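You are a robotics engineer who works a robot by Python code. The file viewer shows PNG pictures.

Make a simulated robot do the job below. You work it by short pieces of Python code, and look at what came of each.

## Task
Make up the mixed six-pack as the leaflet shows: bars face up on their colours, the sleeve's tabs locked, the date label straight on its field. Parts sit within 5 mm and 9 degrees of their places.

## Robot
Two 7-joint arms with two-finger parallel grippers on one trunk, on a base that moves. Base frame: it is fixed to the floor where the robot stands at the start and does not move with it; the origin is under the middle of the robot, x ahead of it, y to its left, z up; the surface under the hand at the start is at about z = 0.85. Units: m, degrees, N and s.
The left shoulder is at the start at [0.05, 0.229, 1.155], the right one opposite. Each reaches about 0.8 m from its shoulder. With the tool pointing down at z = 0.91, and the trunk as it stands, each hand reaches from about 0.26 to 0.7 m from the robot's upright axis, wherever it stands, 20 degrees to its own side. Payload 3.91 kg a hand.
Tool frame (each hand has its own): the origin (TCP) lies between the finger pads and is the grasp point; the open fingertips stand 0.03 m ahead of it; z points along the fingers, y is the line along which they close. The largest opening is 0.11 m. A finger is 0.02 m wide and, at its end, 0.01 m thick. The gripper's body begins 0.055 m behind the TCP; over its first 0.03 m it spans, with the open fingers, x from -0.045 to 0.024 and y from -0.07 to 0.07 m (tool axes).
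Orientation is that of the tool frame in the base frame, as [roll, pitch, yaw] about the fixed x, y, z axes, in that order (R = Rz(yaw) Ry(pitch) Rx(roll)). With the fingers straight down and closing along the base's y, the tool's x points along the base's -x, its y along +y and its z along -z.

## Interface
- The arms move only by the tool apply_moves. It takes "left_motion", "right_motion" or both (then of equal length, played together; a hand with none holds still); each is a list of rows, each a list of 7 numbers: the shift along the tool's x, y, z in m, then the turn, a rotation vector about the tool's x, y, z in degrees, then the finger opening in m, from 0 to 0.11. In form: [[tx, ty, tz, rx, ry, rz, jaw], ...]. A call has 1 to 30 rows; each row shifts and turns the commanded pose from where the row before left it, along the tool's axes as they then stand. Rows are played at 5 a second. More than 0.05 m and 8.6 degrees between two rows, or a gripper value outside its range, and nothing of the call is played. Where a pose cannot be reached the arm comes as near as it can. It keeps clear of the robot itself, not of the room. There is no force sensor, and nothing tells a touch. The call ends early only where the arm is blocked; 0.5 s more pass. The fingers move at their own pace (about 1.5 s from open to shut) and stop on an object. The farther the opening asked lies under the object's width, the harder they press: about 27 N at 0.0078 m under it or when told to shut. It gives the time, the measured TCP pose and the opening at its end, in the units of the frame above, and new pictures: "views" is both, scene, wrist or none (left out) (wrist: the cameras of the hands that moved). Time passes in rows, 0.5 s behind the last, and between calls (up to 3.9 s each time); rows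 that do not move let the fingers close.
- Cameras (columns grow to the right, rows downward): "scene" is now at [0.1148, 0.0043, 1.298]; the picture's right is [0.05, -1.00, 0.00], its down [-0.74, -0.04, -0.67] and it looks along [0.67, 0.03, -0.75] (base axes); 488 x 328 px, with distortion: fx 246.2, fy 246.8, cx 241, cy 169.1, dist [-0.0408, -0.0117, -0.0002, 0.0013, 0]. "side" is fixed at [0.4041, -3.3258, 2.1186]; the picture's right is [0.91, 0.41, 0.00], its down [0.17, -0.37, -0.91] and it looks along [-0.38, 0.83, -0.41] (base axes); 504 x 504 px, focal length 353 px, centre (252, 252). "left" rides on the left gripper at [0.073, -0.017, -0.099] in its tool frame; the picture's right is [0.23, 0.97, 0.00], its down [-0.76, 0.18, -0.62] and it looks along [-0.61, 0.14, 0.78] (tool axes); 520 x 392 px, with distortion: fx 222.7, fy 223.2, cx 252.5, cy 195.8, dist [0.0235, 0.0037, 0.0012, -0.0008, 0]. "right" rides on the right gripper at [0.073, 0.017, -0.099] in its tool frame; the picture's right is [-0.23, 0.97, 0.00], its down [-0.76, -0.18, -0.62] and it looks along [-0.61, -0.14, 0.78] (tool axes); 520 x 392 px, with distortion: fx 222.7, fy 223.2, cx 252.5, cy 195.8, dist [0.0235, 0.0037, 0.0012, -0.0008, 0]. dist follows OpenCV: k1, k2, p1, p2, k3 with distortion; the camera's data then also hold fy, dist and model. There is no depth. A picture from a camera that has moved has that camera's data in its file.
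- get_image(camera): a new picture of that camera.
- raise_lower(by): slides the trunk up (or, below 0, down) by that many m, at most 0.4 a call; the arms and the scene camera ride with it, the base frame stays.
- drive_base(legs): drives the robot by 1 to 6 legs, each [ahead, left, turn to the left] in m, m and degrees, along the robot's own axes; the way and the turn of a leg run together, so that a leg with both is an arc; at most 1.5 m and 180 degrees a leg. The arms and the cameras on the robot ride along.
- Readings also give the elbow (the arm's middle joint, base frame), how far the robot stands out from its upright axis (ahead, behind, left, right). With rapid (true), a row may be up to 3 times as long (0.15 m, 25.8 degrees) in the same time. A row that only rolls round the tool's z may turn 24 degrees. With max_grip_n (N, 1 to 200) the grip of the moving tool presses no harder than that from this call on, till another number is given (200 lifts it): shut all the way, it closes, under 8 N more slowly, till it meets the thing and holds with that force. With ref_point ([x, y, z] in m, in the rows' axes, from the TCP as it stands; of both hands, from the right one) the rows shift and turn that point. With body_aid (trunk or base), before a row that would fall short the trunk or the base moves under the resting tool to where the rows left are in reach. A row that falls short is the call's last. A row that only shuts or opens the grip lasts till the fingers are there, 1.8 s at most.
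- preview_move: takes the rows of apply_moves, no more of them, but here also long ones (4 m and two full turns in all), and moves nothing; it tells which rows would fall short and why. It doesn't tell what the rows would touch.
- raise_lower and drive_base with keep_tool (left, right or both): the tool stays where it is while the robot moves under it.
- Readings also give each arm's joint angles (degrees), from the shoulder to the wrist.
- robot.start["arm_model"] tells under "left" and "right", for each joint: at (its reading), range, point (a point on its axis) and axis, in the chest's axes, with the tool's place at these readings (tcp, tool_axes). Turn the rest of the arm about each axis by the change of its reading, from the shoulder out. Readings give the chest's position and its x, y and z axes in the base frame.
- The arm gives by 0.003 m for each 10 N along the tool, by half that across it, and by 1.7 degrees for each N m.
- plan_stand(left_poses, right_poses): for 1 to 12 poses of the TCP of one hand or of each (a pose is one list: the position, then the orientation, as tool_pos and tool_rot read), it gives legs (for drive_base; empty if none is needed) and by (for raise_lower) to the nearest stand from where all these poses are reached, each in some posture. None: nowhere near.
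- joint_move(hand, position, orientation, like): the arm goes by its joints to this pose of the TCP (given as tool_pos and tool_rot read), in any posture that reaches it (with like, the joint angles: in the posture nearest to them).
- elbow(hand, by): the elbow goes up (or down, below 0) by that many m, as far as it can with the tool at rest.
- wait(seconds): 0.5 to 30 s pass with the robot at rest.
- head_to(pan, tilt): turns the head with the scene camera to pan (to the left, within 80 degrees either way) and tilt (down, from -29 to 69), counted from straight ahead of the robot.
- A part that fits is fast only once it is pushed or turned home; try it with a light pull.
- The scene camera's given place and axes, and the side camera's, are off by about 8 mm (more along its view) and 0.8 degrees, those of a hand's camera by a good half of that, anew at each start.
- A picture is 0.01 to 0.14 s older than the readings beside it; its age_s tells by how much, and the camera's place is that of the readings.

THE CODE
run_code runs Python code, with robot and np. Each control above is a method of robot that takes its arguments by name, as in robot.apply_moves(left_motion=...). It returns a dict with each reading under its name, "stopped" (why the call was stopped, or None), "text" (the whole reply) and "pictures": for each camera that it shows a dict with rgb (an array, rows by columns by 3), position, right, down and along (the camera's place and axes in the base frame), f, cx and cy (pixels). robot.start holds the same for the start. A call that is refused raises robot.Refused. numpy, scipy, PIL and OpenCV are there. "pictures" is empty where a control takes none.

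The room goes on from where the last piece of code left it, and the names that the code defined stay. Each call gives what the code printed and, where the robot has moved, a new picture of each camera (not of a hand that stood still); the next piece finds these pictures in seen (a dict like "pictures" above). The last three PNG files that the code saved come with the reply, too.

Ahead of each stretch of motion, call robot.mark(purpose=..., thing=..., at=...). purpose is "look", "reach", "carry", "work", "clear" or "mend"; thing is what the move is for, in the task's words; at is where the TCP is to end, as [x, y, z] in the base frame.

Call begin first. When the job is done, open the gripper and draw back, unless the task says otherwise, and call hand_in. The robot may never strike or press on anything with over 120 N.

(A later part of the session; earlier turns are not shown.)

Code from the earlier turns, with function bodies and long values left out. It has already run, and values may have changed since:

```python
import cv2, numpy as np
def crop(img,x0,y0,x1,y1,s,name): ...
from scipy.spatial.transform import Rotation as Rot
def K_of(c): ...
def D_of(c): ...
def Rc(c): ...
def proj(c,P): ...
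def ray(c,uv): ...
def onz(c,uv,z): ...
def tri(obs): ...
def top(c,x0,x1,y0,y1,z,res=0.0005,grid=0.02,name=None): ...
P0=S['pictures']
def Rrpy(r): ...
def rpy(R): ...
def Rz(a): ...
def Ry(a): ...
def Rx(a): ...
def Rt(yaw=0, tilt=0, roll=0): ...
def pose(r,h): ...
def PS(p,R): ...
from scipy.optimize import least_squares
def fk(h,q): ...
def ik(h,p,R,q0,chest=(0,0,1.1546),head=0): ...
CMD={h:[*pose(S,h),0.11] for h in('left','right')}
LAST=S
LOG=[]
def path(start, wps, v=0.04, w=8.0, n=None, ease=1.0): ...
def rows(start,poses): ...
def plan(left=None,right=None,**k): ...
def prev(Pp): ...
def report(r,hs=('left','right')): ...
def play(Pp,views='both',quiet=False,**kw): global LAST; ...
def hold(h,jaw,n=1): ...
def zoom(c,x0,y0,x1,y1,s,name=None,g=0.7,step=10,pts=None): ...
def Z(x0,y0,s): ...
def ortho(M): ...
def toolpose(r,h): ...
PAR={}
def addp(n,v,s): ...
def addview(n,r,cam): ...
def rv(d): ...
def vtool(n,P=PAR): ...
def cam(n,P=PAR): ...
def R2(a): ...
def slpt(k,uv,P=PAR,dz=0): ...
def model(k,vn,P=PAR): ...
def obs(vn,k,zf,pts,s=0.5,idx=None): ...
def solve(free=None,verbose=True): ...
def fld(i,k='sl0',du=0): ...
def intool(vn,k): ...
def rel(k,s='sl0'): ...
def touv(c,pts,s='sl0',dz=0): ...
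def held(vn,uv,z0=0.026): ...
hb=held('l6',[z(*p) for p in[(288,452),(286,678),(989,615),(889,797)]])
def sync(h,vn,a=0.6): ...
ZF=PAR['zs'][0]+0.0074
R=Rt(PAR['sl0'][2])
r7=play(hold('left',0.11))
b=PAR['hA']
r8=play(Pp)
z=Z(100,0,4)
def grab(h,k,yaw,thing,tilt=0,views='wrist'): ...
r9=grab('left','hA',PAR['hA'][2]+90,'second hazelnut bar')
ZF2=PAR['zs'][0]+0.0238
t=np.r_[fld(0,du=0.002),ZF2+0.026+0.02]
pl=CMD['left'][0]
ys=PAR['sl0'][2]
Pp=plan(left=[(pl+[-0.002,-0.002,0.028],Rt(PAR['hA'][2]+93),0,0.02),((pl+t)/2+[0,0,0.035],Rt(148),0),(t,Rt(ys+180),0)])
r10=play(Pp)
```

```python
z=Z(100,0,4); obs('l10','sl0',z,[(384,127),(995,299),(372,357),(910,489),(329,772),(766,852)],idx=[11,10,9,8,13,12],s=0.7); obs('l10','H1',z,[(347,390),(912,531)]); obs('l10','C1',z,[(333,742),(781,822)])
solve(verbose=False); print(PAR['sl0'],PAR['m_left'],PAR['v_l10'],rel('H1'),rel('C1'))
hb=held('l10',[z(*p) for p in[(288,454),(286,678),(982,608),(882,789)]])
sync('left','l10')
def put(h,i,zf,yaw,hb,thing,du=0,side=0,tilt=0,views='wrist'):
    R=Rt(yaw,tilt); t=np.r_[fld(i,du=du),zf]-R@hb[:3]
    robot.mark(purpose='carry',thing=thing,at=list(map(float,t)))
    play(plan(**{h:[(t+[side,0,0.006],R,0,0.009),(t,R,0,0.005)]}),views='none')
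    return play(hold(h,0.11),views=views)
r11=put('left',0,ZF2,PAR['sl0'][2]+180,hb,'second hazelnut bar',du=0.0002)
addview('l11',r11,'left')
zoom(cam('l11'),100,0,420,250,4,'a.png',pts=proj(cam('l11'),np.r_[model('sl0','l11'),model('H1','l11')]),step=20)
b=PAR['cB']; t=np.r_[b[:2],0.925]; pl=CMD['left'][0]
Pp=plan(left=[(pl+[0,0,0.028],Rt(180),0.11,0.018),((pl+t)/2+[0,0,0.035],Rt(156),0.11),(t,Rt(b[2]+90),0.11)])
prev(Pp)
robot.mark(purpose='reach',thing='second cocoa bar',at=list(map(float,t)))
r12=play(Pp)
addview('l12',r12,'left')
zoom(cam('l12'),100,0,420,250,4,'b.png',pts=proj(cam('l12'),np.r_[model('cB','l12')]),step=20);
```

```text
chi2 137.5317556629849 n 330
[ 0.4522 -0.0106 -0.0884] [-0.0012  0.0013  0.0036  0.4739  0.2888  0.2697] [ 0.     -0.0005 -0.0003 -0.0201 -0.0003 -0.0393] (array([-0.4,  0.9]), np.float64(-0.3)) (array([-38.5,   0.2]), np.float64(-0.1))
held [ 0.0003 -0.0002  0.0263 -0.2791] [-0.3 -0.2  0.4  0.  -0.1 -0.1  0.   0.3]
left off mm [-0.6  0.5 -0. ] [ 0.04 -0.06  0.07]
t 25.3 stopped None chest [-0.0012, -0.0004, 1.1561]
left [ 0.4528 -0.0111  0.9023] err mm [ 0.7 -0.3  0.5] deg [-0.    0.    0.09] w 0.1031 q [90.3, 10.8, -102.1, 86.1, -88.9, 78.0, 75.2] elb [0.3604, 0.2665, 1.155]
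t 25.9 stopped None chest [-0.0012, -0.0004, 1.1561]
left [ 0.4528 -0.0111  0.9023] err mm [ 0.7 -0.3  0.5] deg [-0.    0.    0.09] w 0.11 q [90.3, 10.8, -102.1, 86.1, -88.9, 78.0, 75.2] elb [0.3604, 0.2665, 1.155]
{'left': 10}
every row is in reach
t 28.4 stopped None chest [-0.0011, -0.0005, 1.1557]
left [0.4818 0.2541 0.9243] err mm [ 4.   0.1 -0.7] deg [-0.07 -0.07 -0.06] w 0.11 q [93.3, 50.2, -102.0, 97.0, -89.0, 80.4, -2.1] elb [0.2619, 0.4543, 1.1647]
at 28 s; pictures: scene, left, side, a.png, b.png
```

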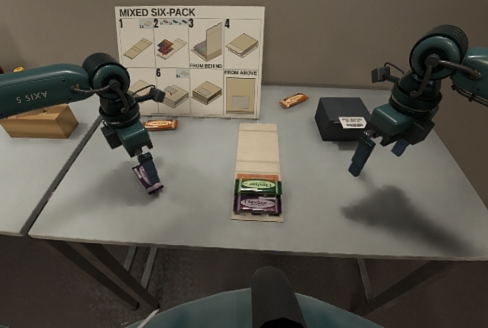

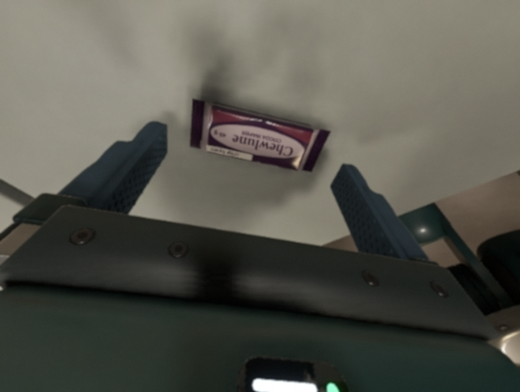

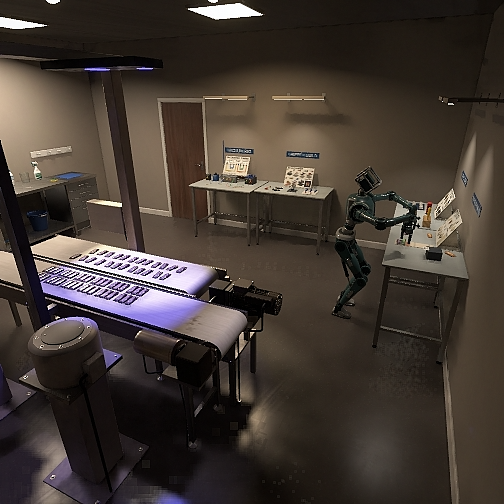

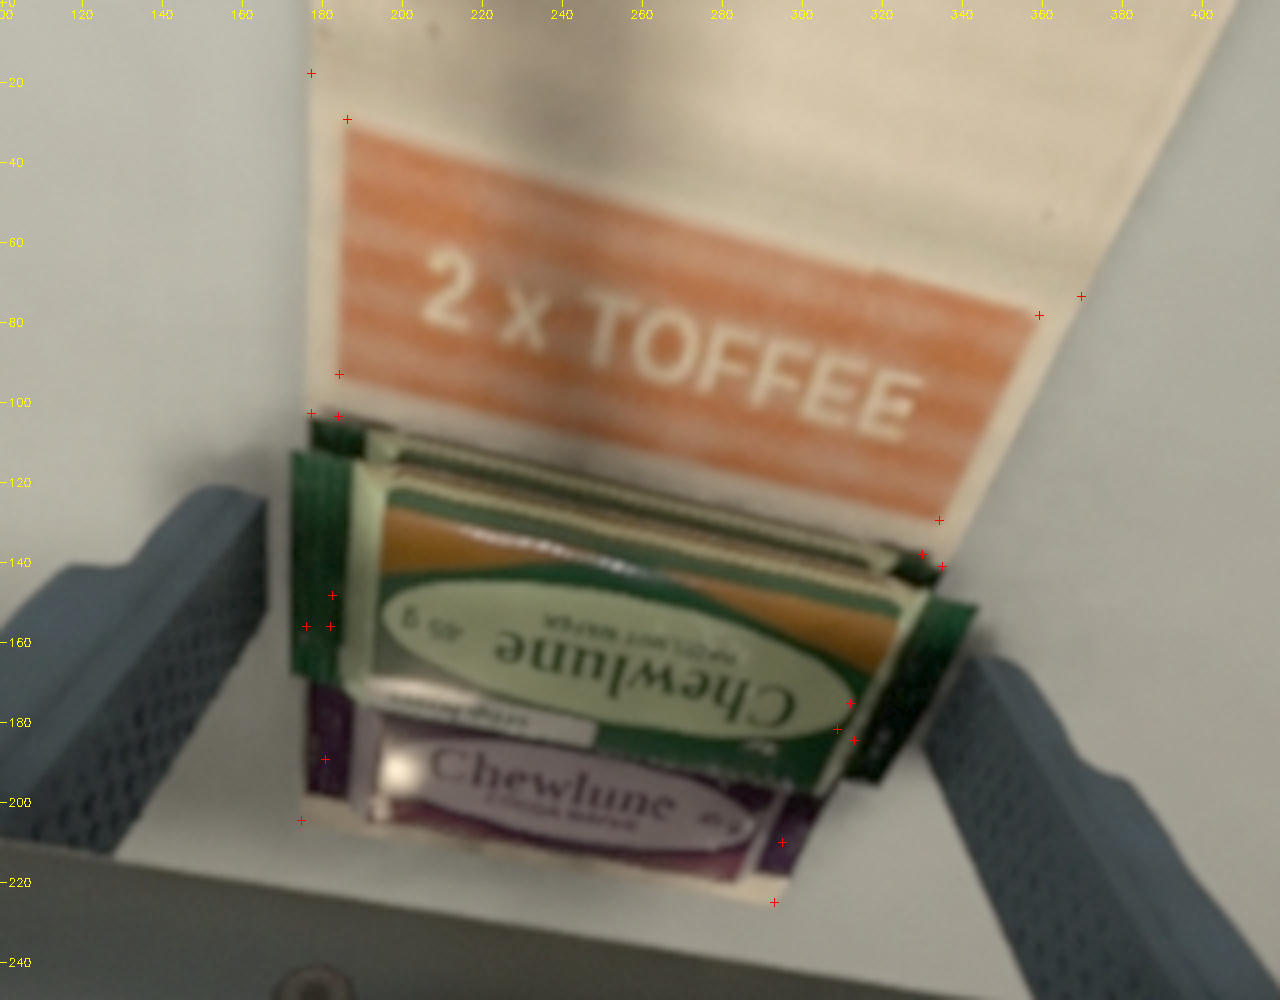

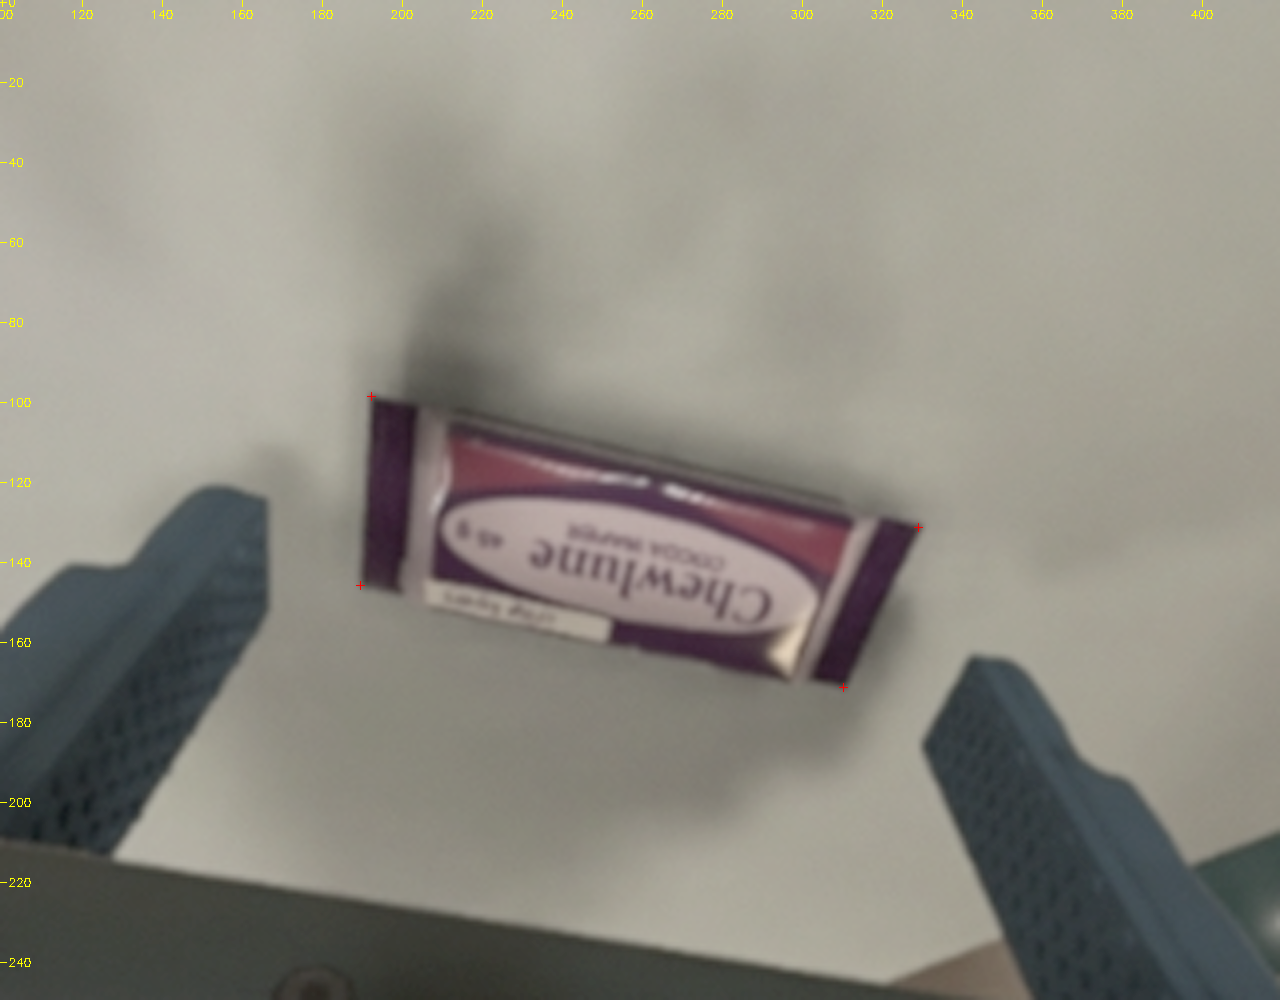

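```python
g=robot.get_image(camera='left'); print(g.keys()); print(g['text'])
c=g['pictures']['left']; print(c['position']-r12['pictures']['left']['position'], seen['left']['position']-r12['pictures']['left']['position'])
print(vtool('l12')[0]-CMD['left'][0])
zoom(c,100,0,420,250,4,'b.png',pts=proj(cam('l12'),np.r_[model('cB','l12')]),step=20);
```

```text
dict_keys(['stopped', 'text', 'taken', 'pictures'])
taken
[0. 0. 0.] [0. 0. 0.]
[ 0.004  -0.0008 -0.0011]
at 28 s; pictures: b.png
```

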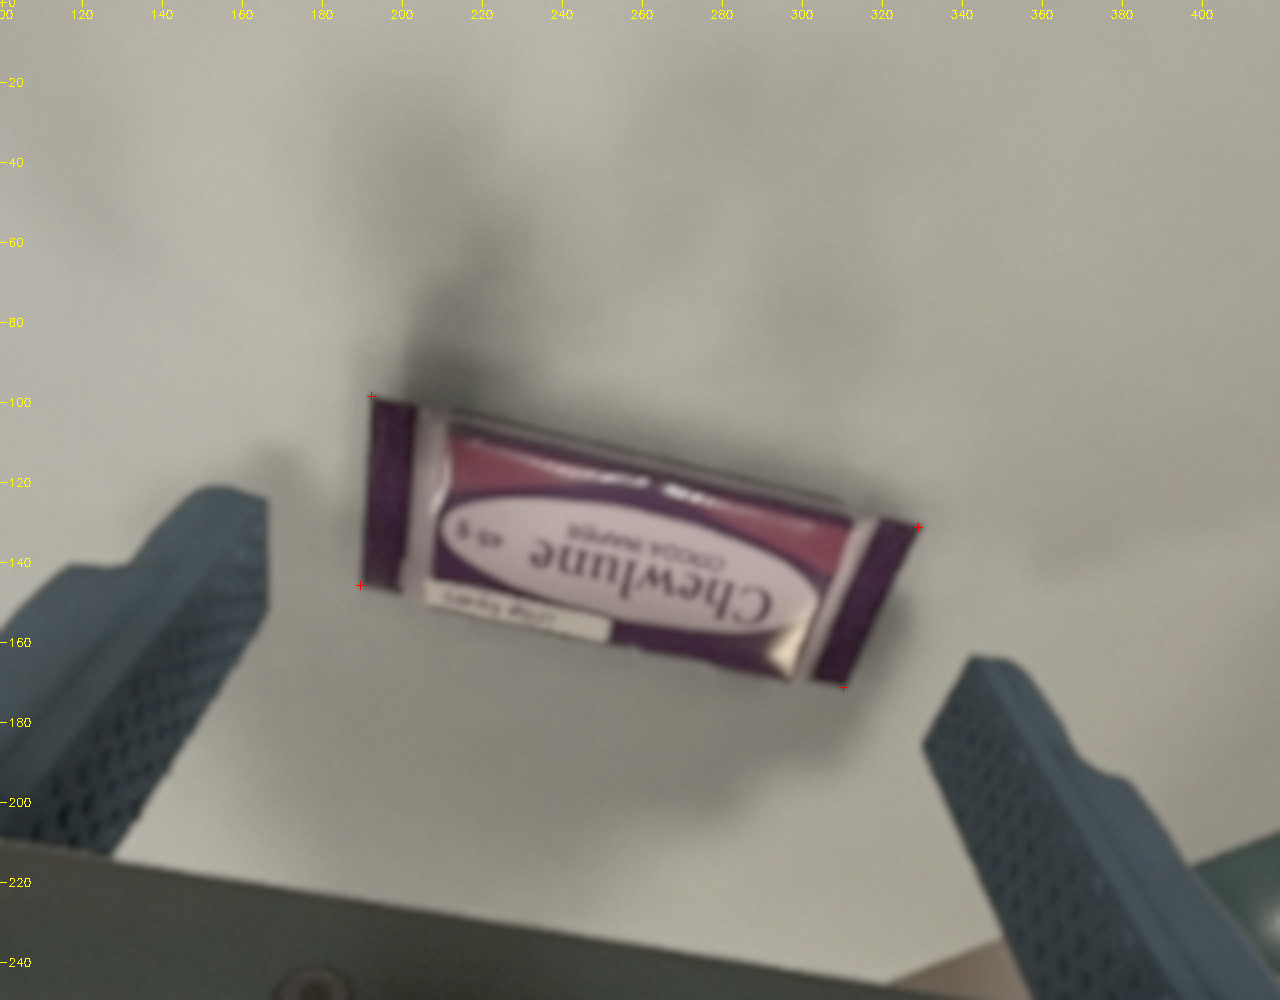

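```python
z=Z(100,0,4); obs('l12','cB',z,[(371,397),(361,586),(921,526),(846,686)])
addp('H2',[*fld(0),90,0.018],[.01,.01,10,.003]); obs('l11','H2',z,[(291,451),(290,675),(979,605),(880,785)]); obs('l11','sl0',z,[(345,122),(1039,316),(336,377),(938,524),(302,820),(774,903)],idx=[11,10,9,8,13,12],s=0.7)
solve(free=['cB','v_l12','H2','v_l11']); print(rel('H2'))
sync('left','l12',0.6)
r13=grab('left','cB',PAR['cB'][2]+90,'second cocoa bar')
assert 0.101<r13['left_width']<0.105
t=np.r_[fld(-1,du=-0.003),ZF2+0.026+0.022]; pl=CMD['left'][0]; ys=PAR['sl0'][2]
Pp=plan(left=[(pl+[-0.001,-0.004,0.028],Rt(PAR['cB'][2]+92),0,0.02),((pl+t)/2+[0,0,0.035],Rt(156),0),(t,Rt(ys+180),0)])
prev(Pp)
robot.mark(purpose='carry',thing='second cocoa bar',at=list(map(float,t)))
r14=play(Pp)
addview('l14',r14,'left')
zoom(cam('l14'),100,0,420,250,4,'a.png',pts=proj(cam('l14'),np.r_[model('sl0','l14'),model('H2','l14')]),step=20);
```

```text
chi2 17.211417043167568 n 58
cB [ 0.4778  0.254  41.5731] +- [0.0002 0.0002 0.1575]
H2 [ 0.4523 -0.0111 90.2605  0.0172] +- [0.0003 0.0002 0.1965 0.0005]
(array([ 0.1, -0.5]), np.float64(0.3))
left off mm [ 4.1 -0.5 -1.4] [ 0.01 -0.06 -0.02]
t 29.7 stopped None chest [-0.0012, -0.0004, 1.1557]
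left [0.4774 0.2541 0.8816] err mm [-0.4  0.1 -1.1] deg [ 0.07 -0.07  0.03] w 0.11 q [88.9, 49.8, -103.5, 96.7, -92.5, 75.8, -1.1] elb [0.2661, 0.453, 1.1474]
t 31.0 stopped None chest [-0.0012, -0.0004, 1.1557]
left [0.4775 0.2541 0.8814] err mm [-0.3  0.1 -1.3] deg [ 0.07 -0.07  0.03] w 0.1032 q [88.9, 49.8, -103.5, 96.7, -92.5, 75.8, -1.1] elb [0.2661, 0.453, 1.1474]
{'left': 10}
every row is in reach
t 33.5 stopped None chest [0.0001, 0.0007, 1.1529]
left [ 0.4099 -0.0108  0.923 ] err mm [-0.9 -0.3 -0.5] deg [ 0.1   0.3  -0.21] w 0.1032 q [92.3, 13.2, -99.8, 96.6, -88.5, 80.6, 82.9] elb [0.3551, 0.2801, 1.1647]
at 33 s; pictures: scene, left, side, a.png
```

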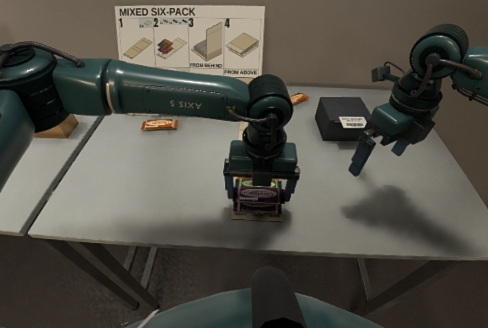

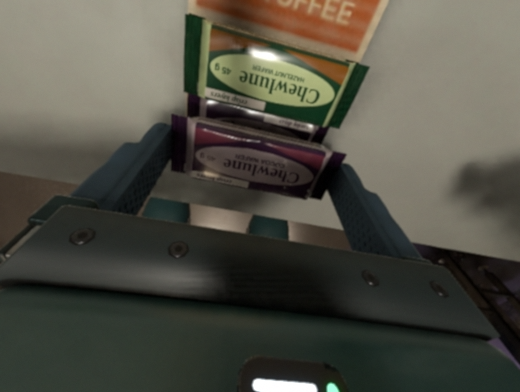

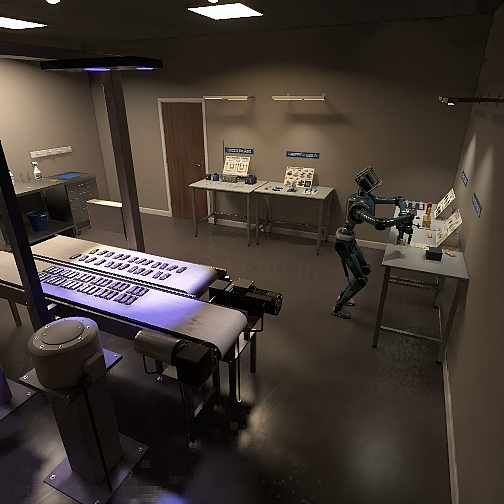

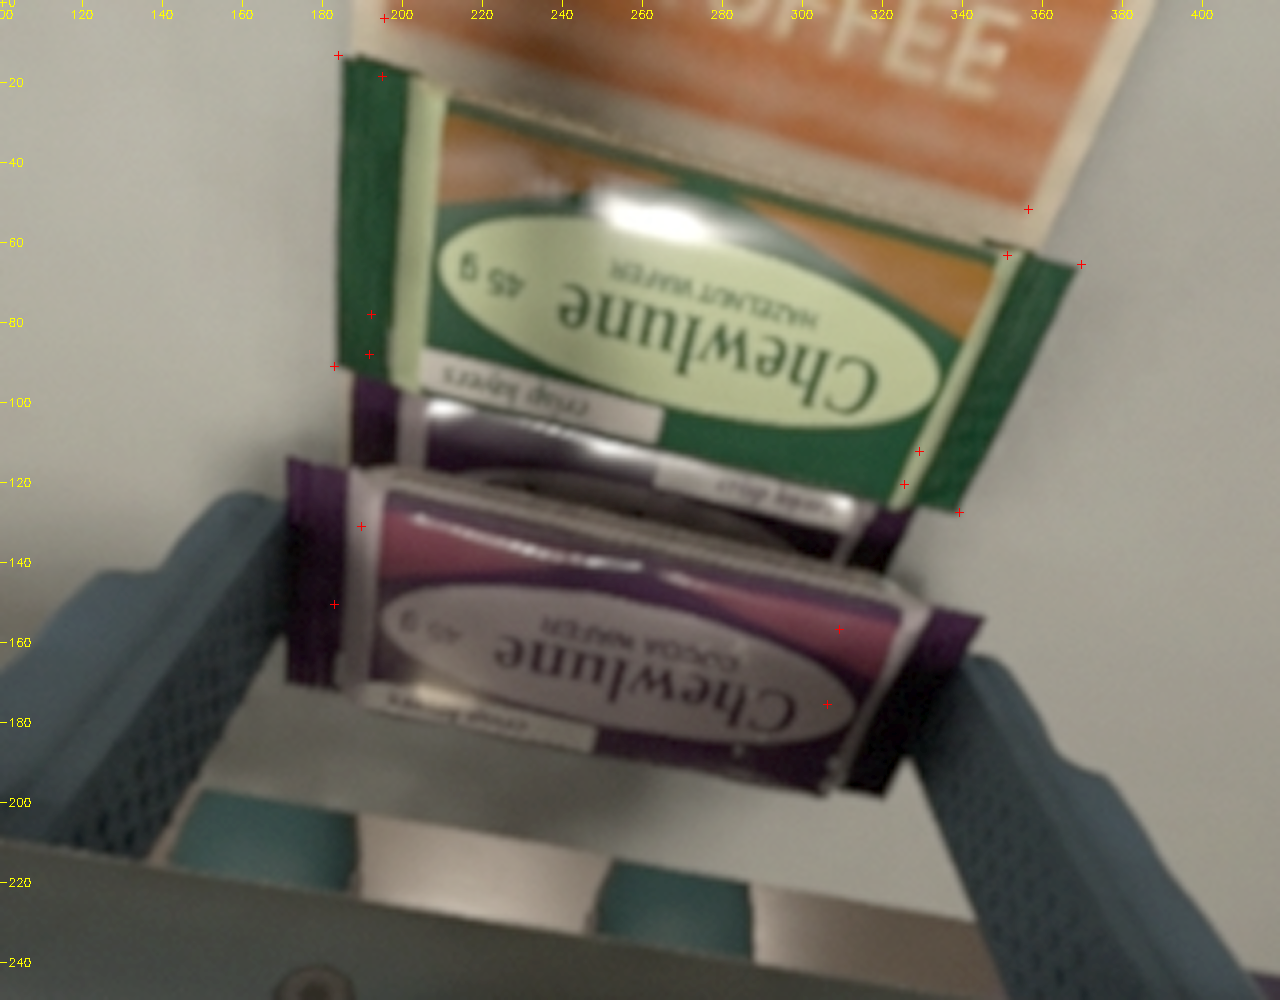

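```python
z=Z(100,0,4); obs('l14','H2',z,[(343,59),(336,368),(1080,267),(957,515)]); obs('l14','sl0',z,[(1029,210)],idx=[8],s=1.0)
solve(free=['v_l14','H2','v_l11']); print(rel('H2'))
hb=held('l14',[z(*p) for p in[(287,457),(285,683),(987,618),(886,799)]])
sync('left','l14',0.7)
ZF2=PAR['zs'][0]+0.0234
r15=put('left',-1,ZF2,PAR['sl0'][2]+180,hb,'second cocoa bar',du=0.0002,side=-0.0025,views='both')
addview('l15',r15,'left')
zoom(cam('l15'),100,0,420,250,4,'a.png',pts=proj(cam('l15'),np.r_[model('sl0','l15'),model('H2','l15')]),step=20)
addview('s12',r12,'scene')
zoom(cam('s12'),225,0,385,150,8,'b.png')
zoom(cam('l0'),0,120,130,220,8,'c.png');
```

```text
chi2 7.103477275518943 n 30
H2 [ 0.4522 -0.0111 90.1756  0.017 ] +- [0.0002 0.0002 0.1224 0.0004]
(array([-0.1, -0.6]), np.float64(0.3))
held [0.0002 0.0002 0.0242 0.171 ] [-0.1 -0.   0.2  0.1  0.1 -0.1 -0.2  0.1]
left off mm [-1.  -0.2  0.2] [ 0.1   0.34 -0.14]
t 34.6 stopped None chest [0.0001, 0.0007, 1.1529]
left [ 0.4125 -0.0095  0.8999] err mm [-1.3  0.9  0.6] deg [ 0.1  -0.2  -0.21] w 0.1032 q [90.2, 12.8, -101.7, 95.8, -91.2, 78.5, 82.8] elb [0.3597, 0.2794, 1.1507]
t 35.4 stopped None chest [0.0001, 0.0007, 1.1529]
left [ 0.4127 -0.0095  0.8998] err mm [-1.1  0.9  0.5] deg [ 0.1  -0.2   0.29] w 0.11 q [90.1, 12.9, -101.7, 95.8, -91.2, 78.5, 83.3] elb [0.3597, 0.2794, 1.1507]
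at 35 s; pictures: scene, left, side, a.png, b.png, c.png
```

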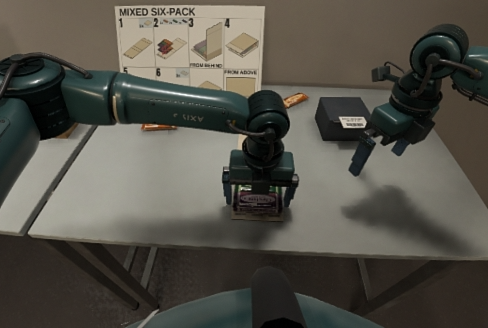

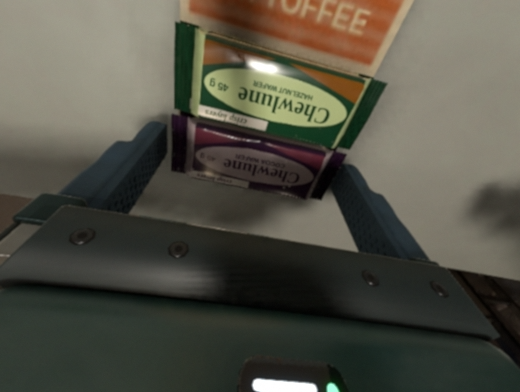

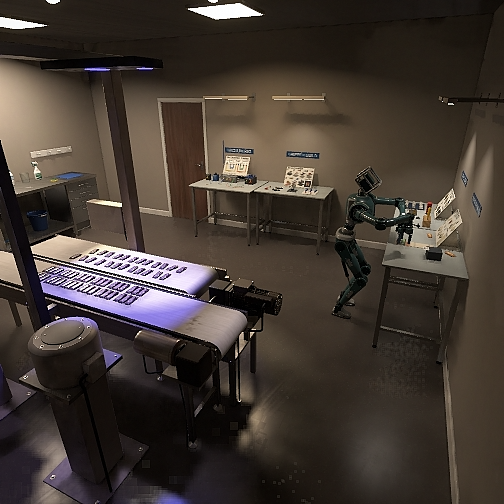

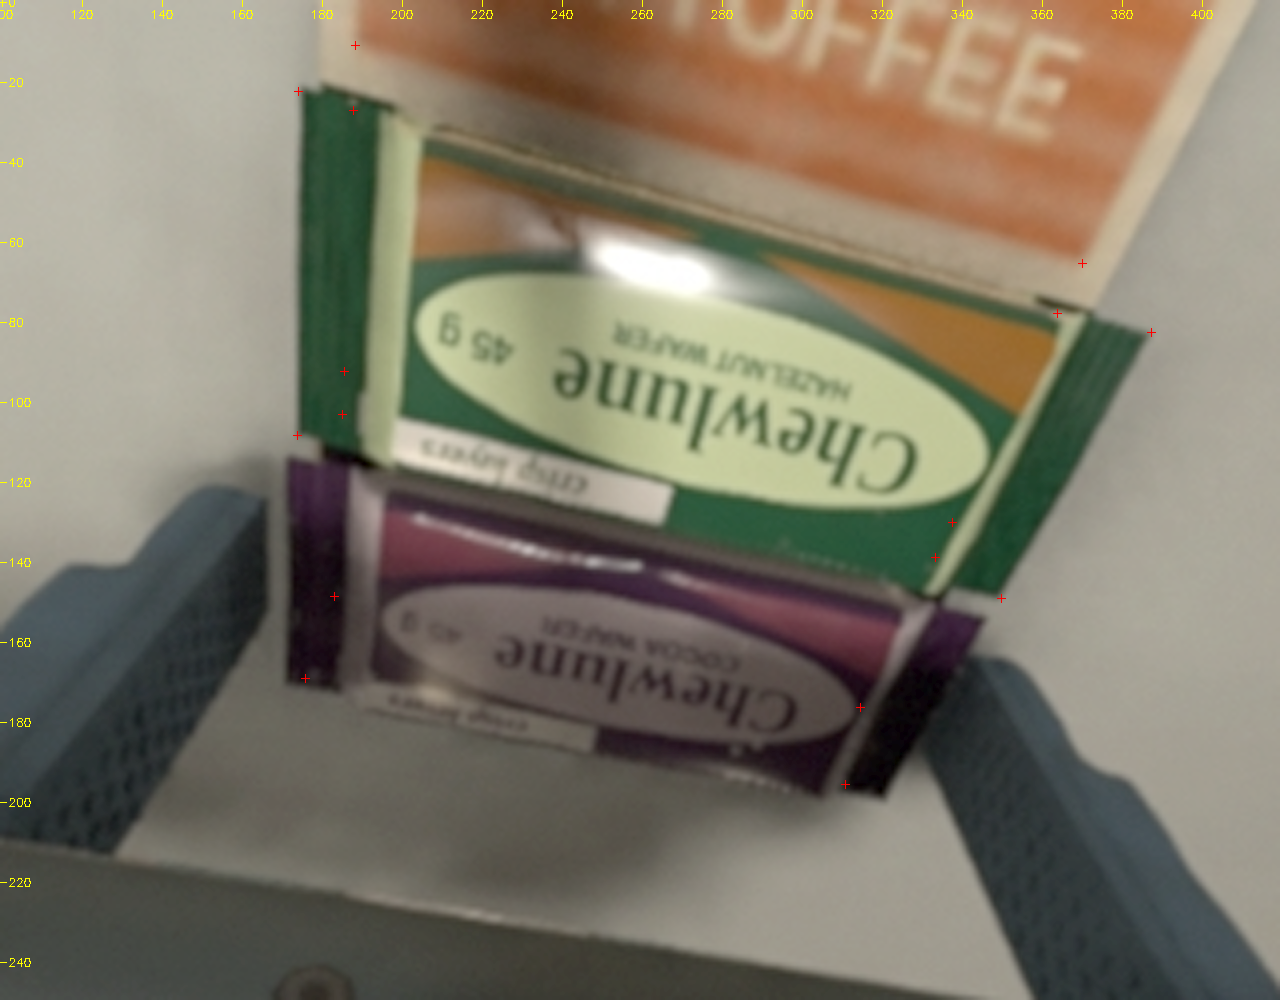

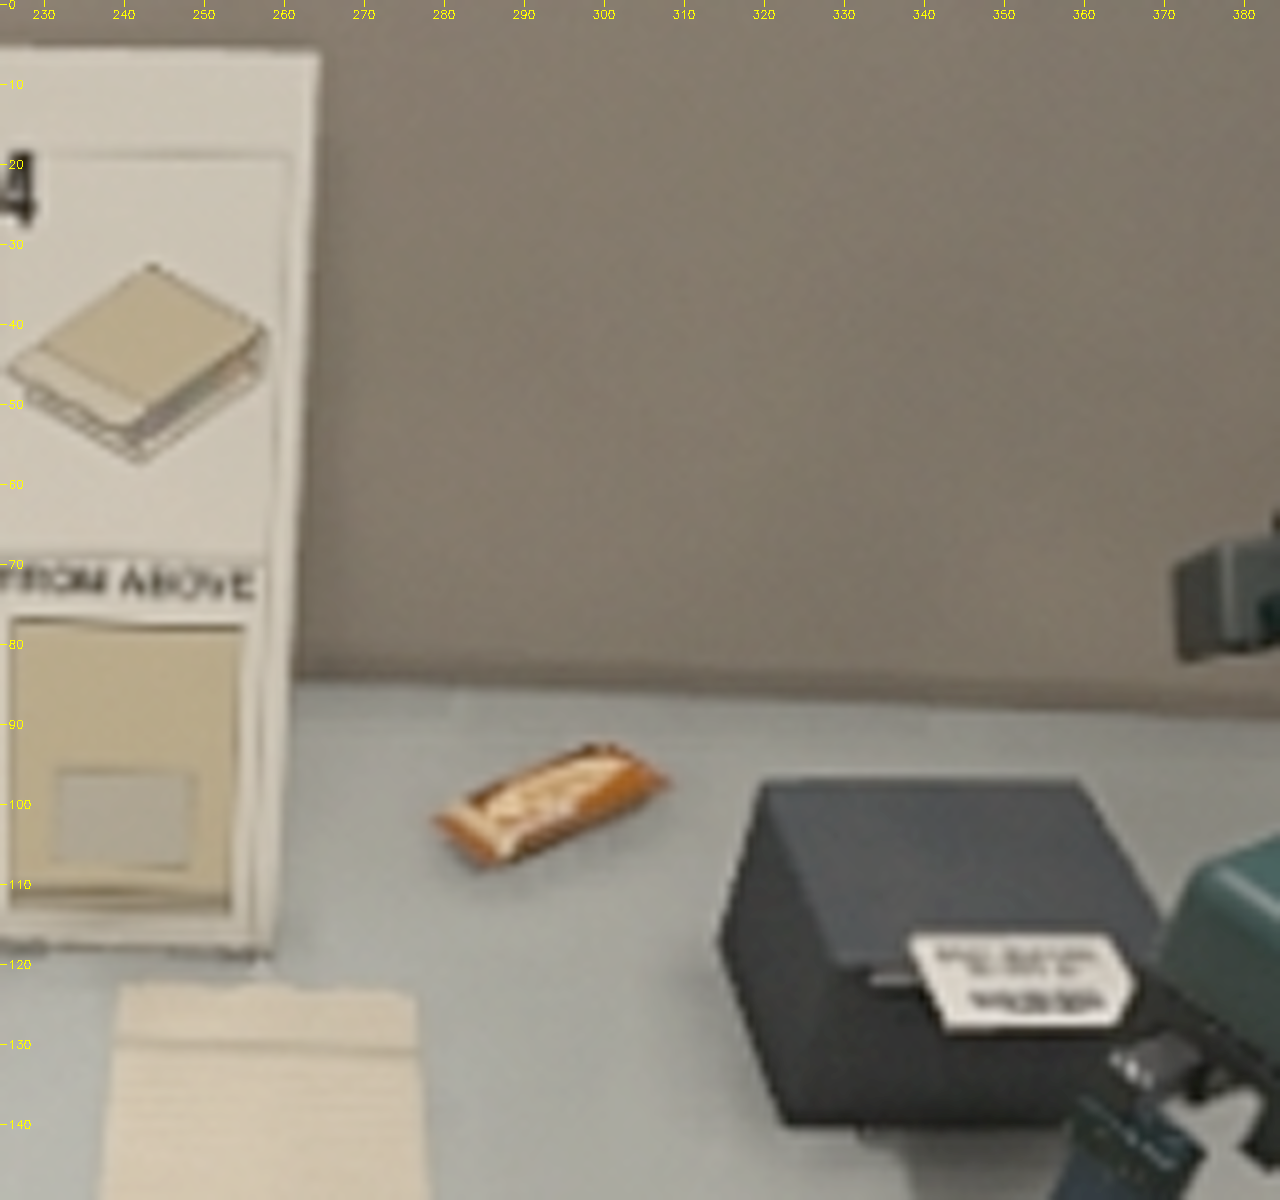

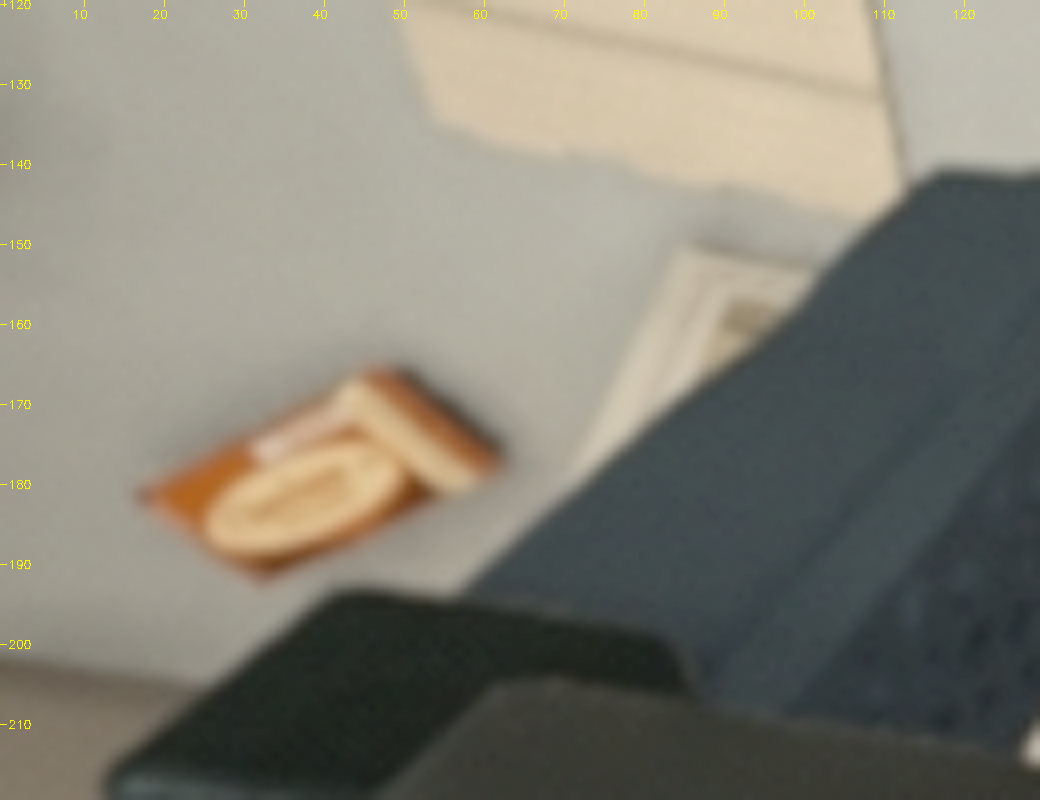

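```python
z=Z(100,0,4); addp('C2',[*fld(-1),90,0.017],[.01,.01,10,.002]); obs('l15','C2',z,[(287,457),(285,683),(987,618),(886,799)]); obs('l15','H2',z,[(302,90),(298,437),(1149,334),(998,600)])
z=Z(225,0,8); obs('s12','tB',z,[(431,821),(483,870),(673,784),(606,744)],s=0.7); obs('s12','sl0',z,[(113,1042),(420,1052)],idx=[19,18])
z2=Z(0,120,8); obs('l0','tB',z2,[(377,364),(511,461),(136,495),(264,582)],s=0.7)
solve(free=['tB','v_s12','C2','v_l15']); print(rel('C2'))
c=cam('s12'); ZT=PAR['zs'][0]-0.0022
print('back edge',onz(c,[z(300,683),z(900,703)],ZT))
print('leaflet corner',onz(c,[z(273,958),z(10,950)],ZT),onz(cam('l0'),[z2(688,243)],ZT),tri([(c,z(273,952)),(cam('l0'),z2(686,246))]))
print('disp base',onz(c,[z(783,1125),z(718,942),z(1070,1125)],ZT))
print('flap end',touv(c,[z(120,984),z(415,996),z(250,984),z(205,992)]),touv(cam('l0'),[z2(432,120),z2(520,153),z2(600,155),z2(690,186),z2(850,215)]))
sd=P0['side']; zs_=Z(320,150,5)
print('leaflet top right',tri([(c,z(321,52)),(sd,zs_(712,358))]),'bottom',tri([(c,z(273,952)),(sd,zs_(583,485))]))
print('disp top',tri([(c,z(836,968)),(cam('l0'),z2(0,0))]) if 0 else '')
# height of dispenser: front-left top corner is above the front-left base corner
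b0=onz(c,[z(783,1125)],ZT)[0]
for h in (0.05,0.06,0.065,0.07,0.08): print(h,onz(c,[z(836,968),z(762,780),z(1078,780)],ZT+h).round(4).tolist())
for b in (0.12,0.15,0.18):
  for tilt in (0,12,20):
    R=Rt(PAR['tB'][2]-90-180,-tilt); g=np.r_[PAR['tB'][:2],0.857]-R@[0,0,0.0258]
    q,e1,e2,el=ik('right',g+[0,0,0.045],R,np.array([88,20,-90,50,-90,85,20.]),chest=(b,0,1.154))
    R=Rt(-180,-tilt); g=np.r_[fld(1),0.875]-R@[0,0,0.0258]
    q2,f1,f2,_=ik('right',g,R,np.array([88,20,-90,100,-90,85,80.]),chest=(b,0,1.154))
    print(b,tilt,q.round(0),round(e1,1),q2.round(0),round(f1,1))
```

```text
chi2 12.815423662258613 n 36
tB [  0.8281  -0.1271 128.7106] +- [0.001  0.0007 0.6246]
C2 [ 0.4126 -0.0101 90.1219  0.0183] +- [0.0002 0.0002 0.1924 0.0004]
(array([-39.6,   0.4]), np.float64(0.2))
back edge [[ 0.9315 -0.0246  0.8494]
 [ 0.9329 -0.2943  0.8494]]
leaflet corner [[ 0.7269 -0.0134  0.8494]
 [ 0.7263  0.087   0.8494]] [[ 0.728  -0.0153  0.8494]] (array([ 0.7263, -0.0134,  0.8529]), [array([ 0. , -0.1]), array([ 0.1, -0.1])])
disp base [[ 0.642  -0.1921  0.8494]
 [ 0.7474 -0.1849  0.8494]
 [ 0.6483 -0.2942  0.8494]]
flap end [[252.5  54.6]
 [251.7 -55.1]
 [255.3   6.2]
 [249.5  22.8]] [[252.2 -56.2]
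 [256.7 -37.8]
 [252.4 -18.5]
 [256.3   1.5]
 [255.3  39.9]]
leaflet top right (array([ 0.853 , -0.0128,  1.1244]), [array([-0.3, -1.8]), array([-0.2,  0.5])]) bottom (array([ 0.7068, -0.0124,  0.8676]), [array([-0. , -0.1]), array([-0.,  0.])])
disp top 
0.05 [[0.6659, -0.2019, 0.8994], [0.782, -0.1958, 0.8994], [0.7913, -0.3183, 0.8994]]
0.06 [[0.6523, -0.1967, 0.9094], [0.7655, -0.1908, 0.9094], [0.7746, -0.3103, 0.9094]]
0.065 [[0.6455, -0.1941, 0.9144], [0.7573, -0.1882, 0.9144], [0.7663, -0.3063, 0.9144]]
0.07 [[0.6387, -0.1915, 0.9194], [0.7491, -0.1857, 0.9194], [0.7579, -0.3023, 0.9194]]
0.08 [[0.6251, -0.1864, 0.9294], [0.7326, -0.1807, 0.9294], [0.7413, -0.2942, 0.9294]]
0.12 0 [ 86.  -5. -88.   8. -93.  79. -26.] 29.6 [ 85.  19. -96. 108. -97.  84.  90.] 0.0
0.12 12 [ 86.  -3. -96.   8. -79.  73. -29.] 9.5 [  85.   18.  -98.  116. -111.   85.   99.] 0.0
0.12 20 [ 84.   6. -85.  24. -88.  68. -23.] 0.0 [  84.   18. -100.  120. -120.   88.  106.] 0.0
0.15 0 [ 87.  -6. -98.   8. -83.  82. -26.] 13.8 [ 84.  19. -96. 113. -98.  85.  95.] 0.0
0.15 12 [ 86.   8. -88.  30. -90.  75. -17.] 0.0 [  84.   18.  -98.  121. -112.   87.  105.] 0.0
0.15 20 [ 84.  18. -87.  47. -92.  67. -10.] 0.0 [  83.   16. -100.  125. -121.   91.  111.] 0.0
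0.18 0 [ 87.   0. -91.  20. -90.  87. -19.] 0.0 [ 84.  18. -97. 119. -99.  85. 101.] 0.0
0.18 12 [ 85.  17. -89.  50. -92.  75.  -6.] 0.0 [  83.   16.  -99.  126. -113.   89.  111.] 0.0
0.18 20 [ 84.  24. -88.  61. -94.  67.  -2.] 0.0 [  82.   14. -101.  129. -122.   94.  116.] 0.0
at 35 s; pictures: none, as the robot has not moved
```

```python
pl=CMD['left'][0]; ya=PAR['tA'][2]+90
Pp=plan(left=[(pl+[0,0,0.028],Rt(180),0.11,0.018),([0.44,0.12,0.96],Rt(183,-7),0.11),([0.497,0.276,0.945],Rt(ya,-15),0.11)])
prev(Pp)
robot.mark(purpose='reach',thing='toffee bars',at=[0.657,0.276,0.945])
r16=play(Pp,views='scene')
def drive(legs,**k):
    global LAST
    r0=LAST; r=robot.drive_base(legs=legs,**k); print(r['text']); LOG.append(r); LAST=r
    for h in('left','right'):
        p,R=pose(r,h); CMD[h]=[p,R,CMD[h][2]]
    return r
r17=drive([[0.16,0,0]])
```

```text
{'left': 11}
every row is in reach
t 38.1 stopped None chest [-0.0002, 0.0002, 1.1564]
left [0.4966 0.278  0.9452] err mm [-0.4  2.   0.2] deg [ 0.02 -0.2   0.  ] w 0.11 q [97.4, 57.1, -104.5, 105.8, -101.4, 72.4, 57.8] elb [0.2343, 0.4805, 1.1748]
clock: 39.7
left_tool_pos: [0.6522, 0.2771, 0.9458]
left_tool_rot: [180.0, -15.3, 6.7]
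left_width: 0.11
left_joint angles: [97.4, 57.1, -104.5, 105.9, -101.4, 72.4, 58.0]
left_elbow: [0.3914, 0.4791, 1.1757]
right_tool_pos: [0.6164, -0.2395, 0.9874]
right_tool_rot: [-179.7, -0.2, 29.9]
right_width: 0.1096
right_joint angles: [89.6, 52.0, -85.7, 103.1, -89.1, 93.6, 21.1]
right_elbow: [0.4128, -0.4633, 1.1557]
trunk travel left (down, up): [-0.377, 0.126]
robot x, y, heading: [0.1565, -0.0021, -0.3]
stands out: [0.561, 0.295, 0.546, 0.525]
chest position: [0.1582, -0.0002, 1.1567]
chest axes: [[1.0, -0.0017, -0.0004], [0.0017, 1.0, 0.0], [0.0004, 0.0, 1.0]]
head pan, tilt: [2.9, 48.2]
at 40 s; pictures: scene, right, left, side
```

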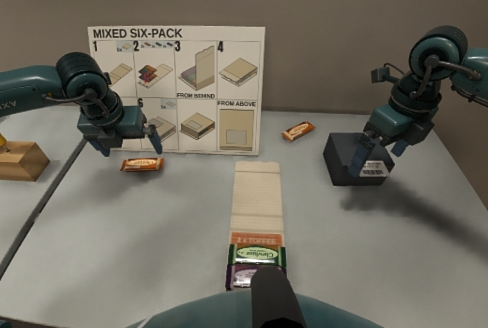

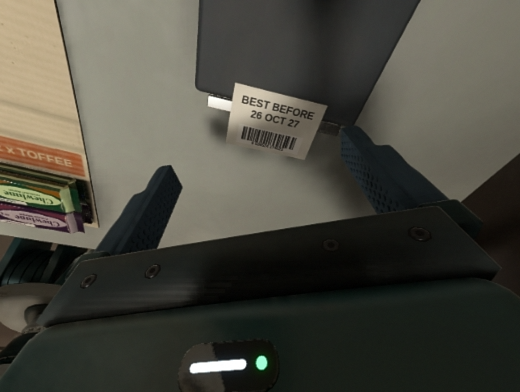

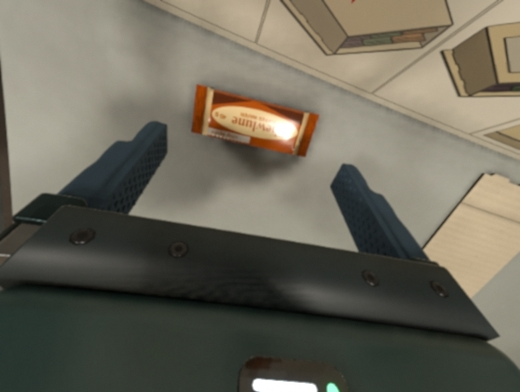

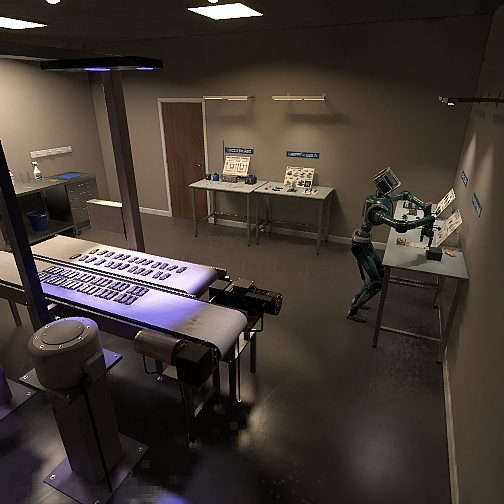

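```python
r17['pictures']=dict(r17['pictures']); 
for h in('left','right'): r17['pictures'][h]=seen[h]
addview('l17',r17,'left');addview('r17',r17,'right');addview('s17',r17,'scene')
zoom(cam('l17'),170,0,520,260,4,'a.png',pts=proj(cam('l17'),np.r_[model('sl0','l17'),model('tA','l17')]),step=20)
zoom(cam('r17'),180,60,370,180,7,'b.png',step=20)
zoom(cam('s17'),80,15,280,165,7,'c.png',step=20,g=1);
```

```text
at 40 s; pictures: a.png, b.png, c.png
```

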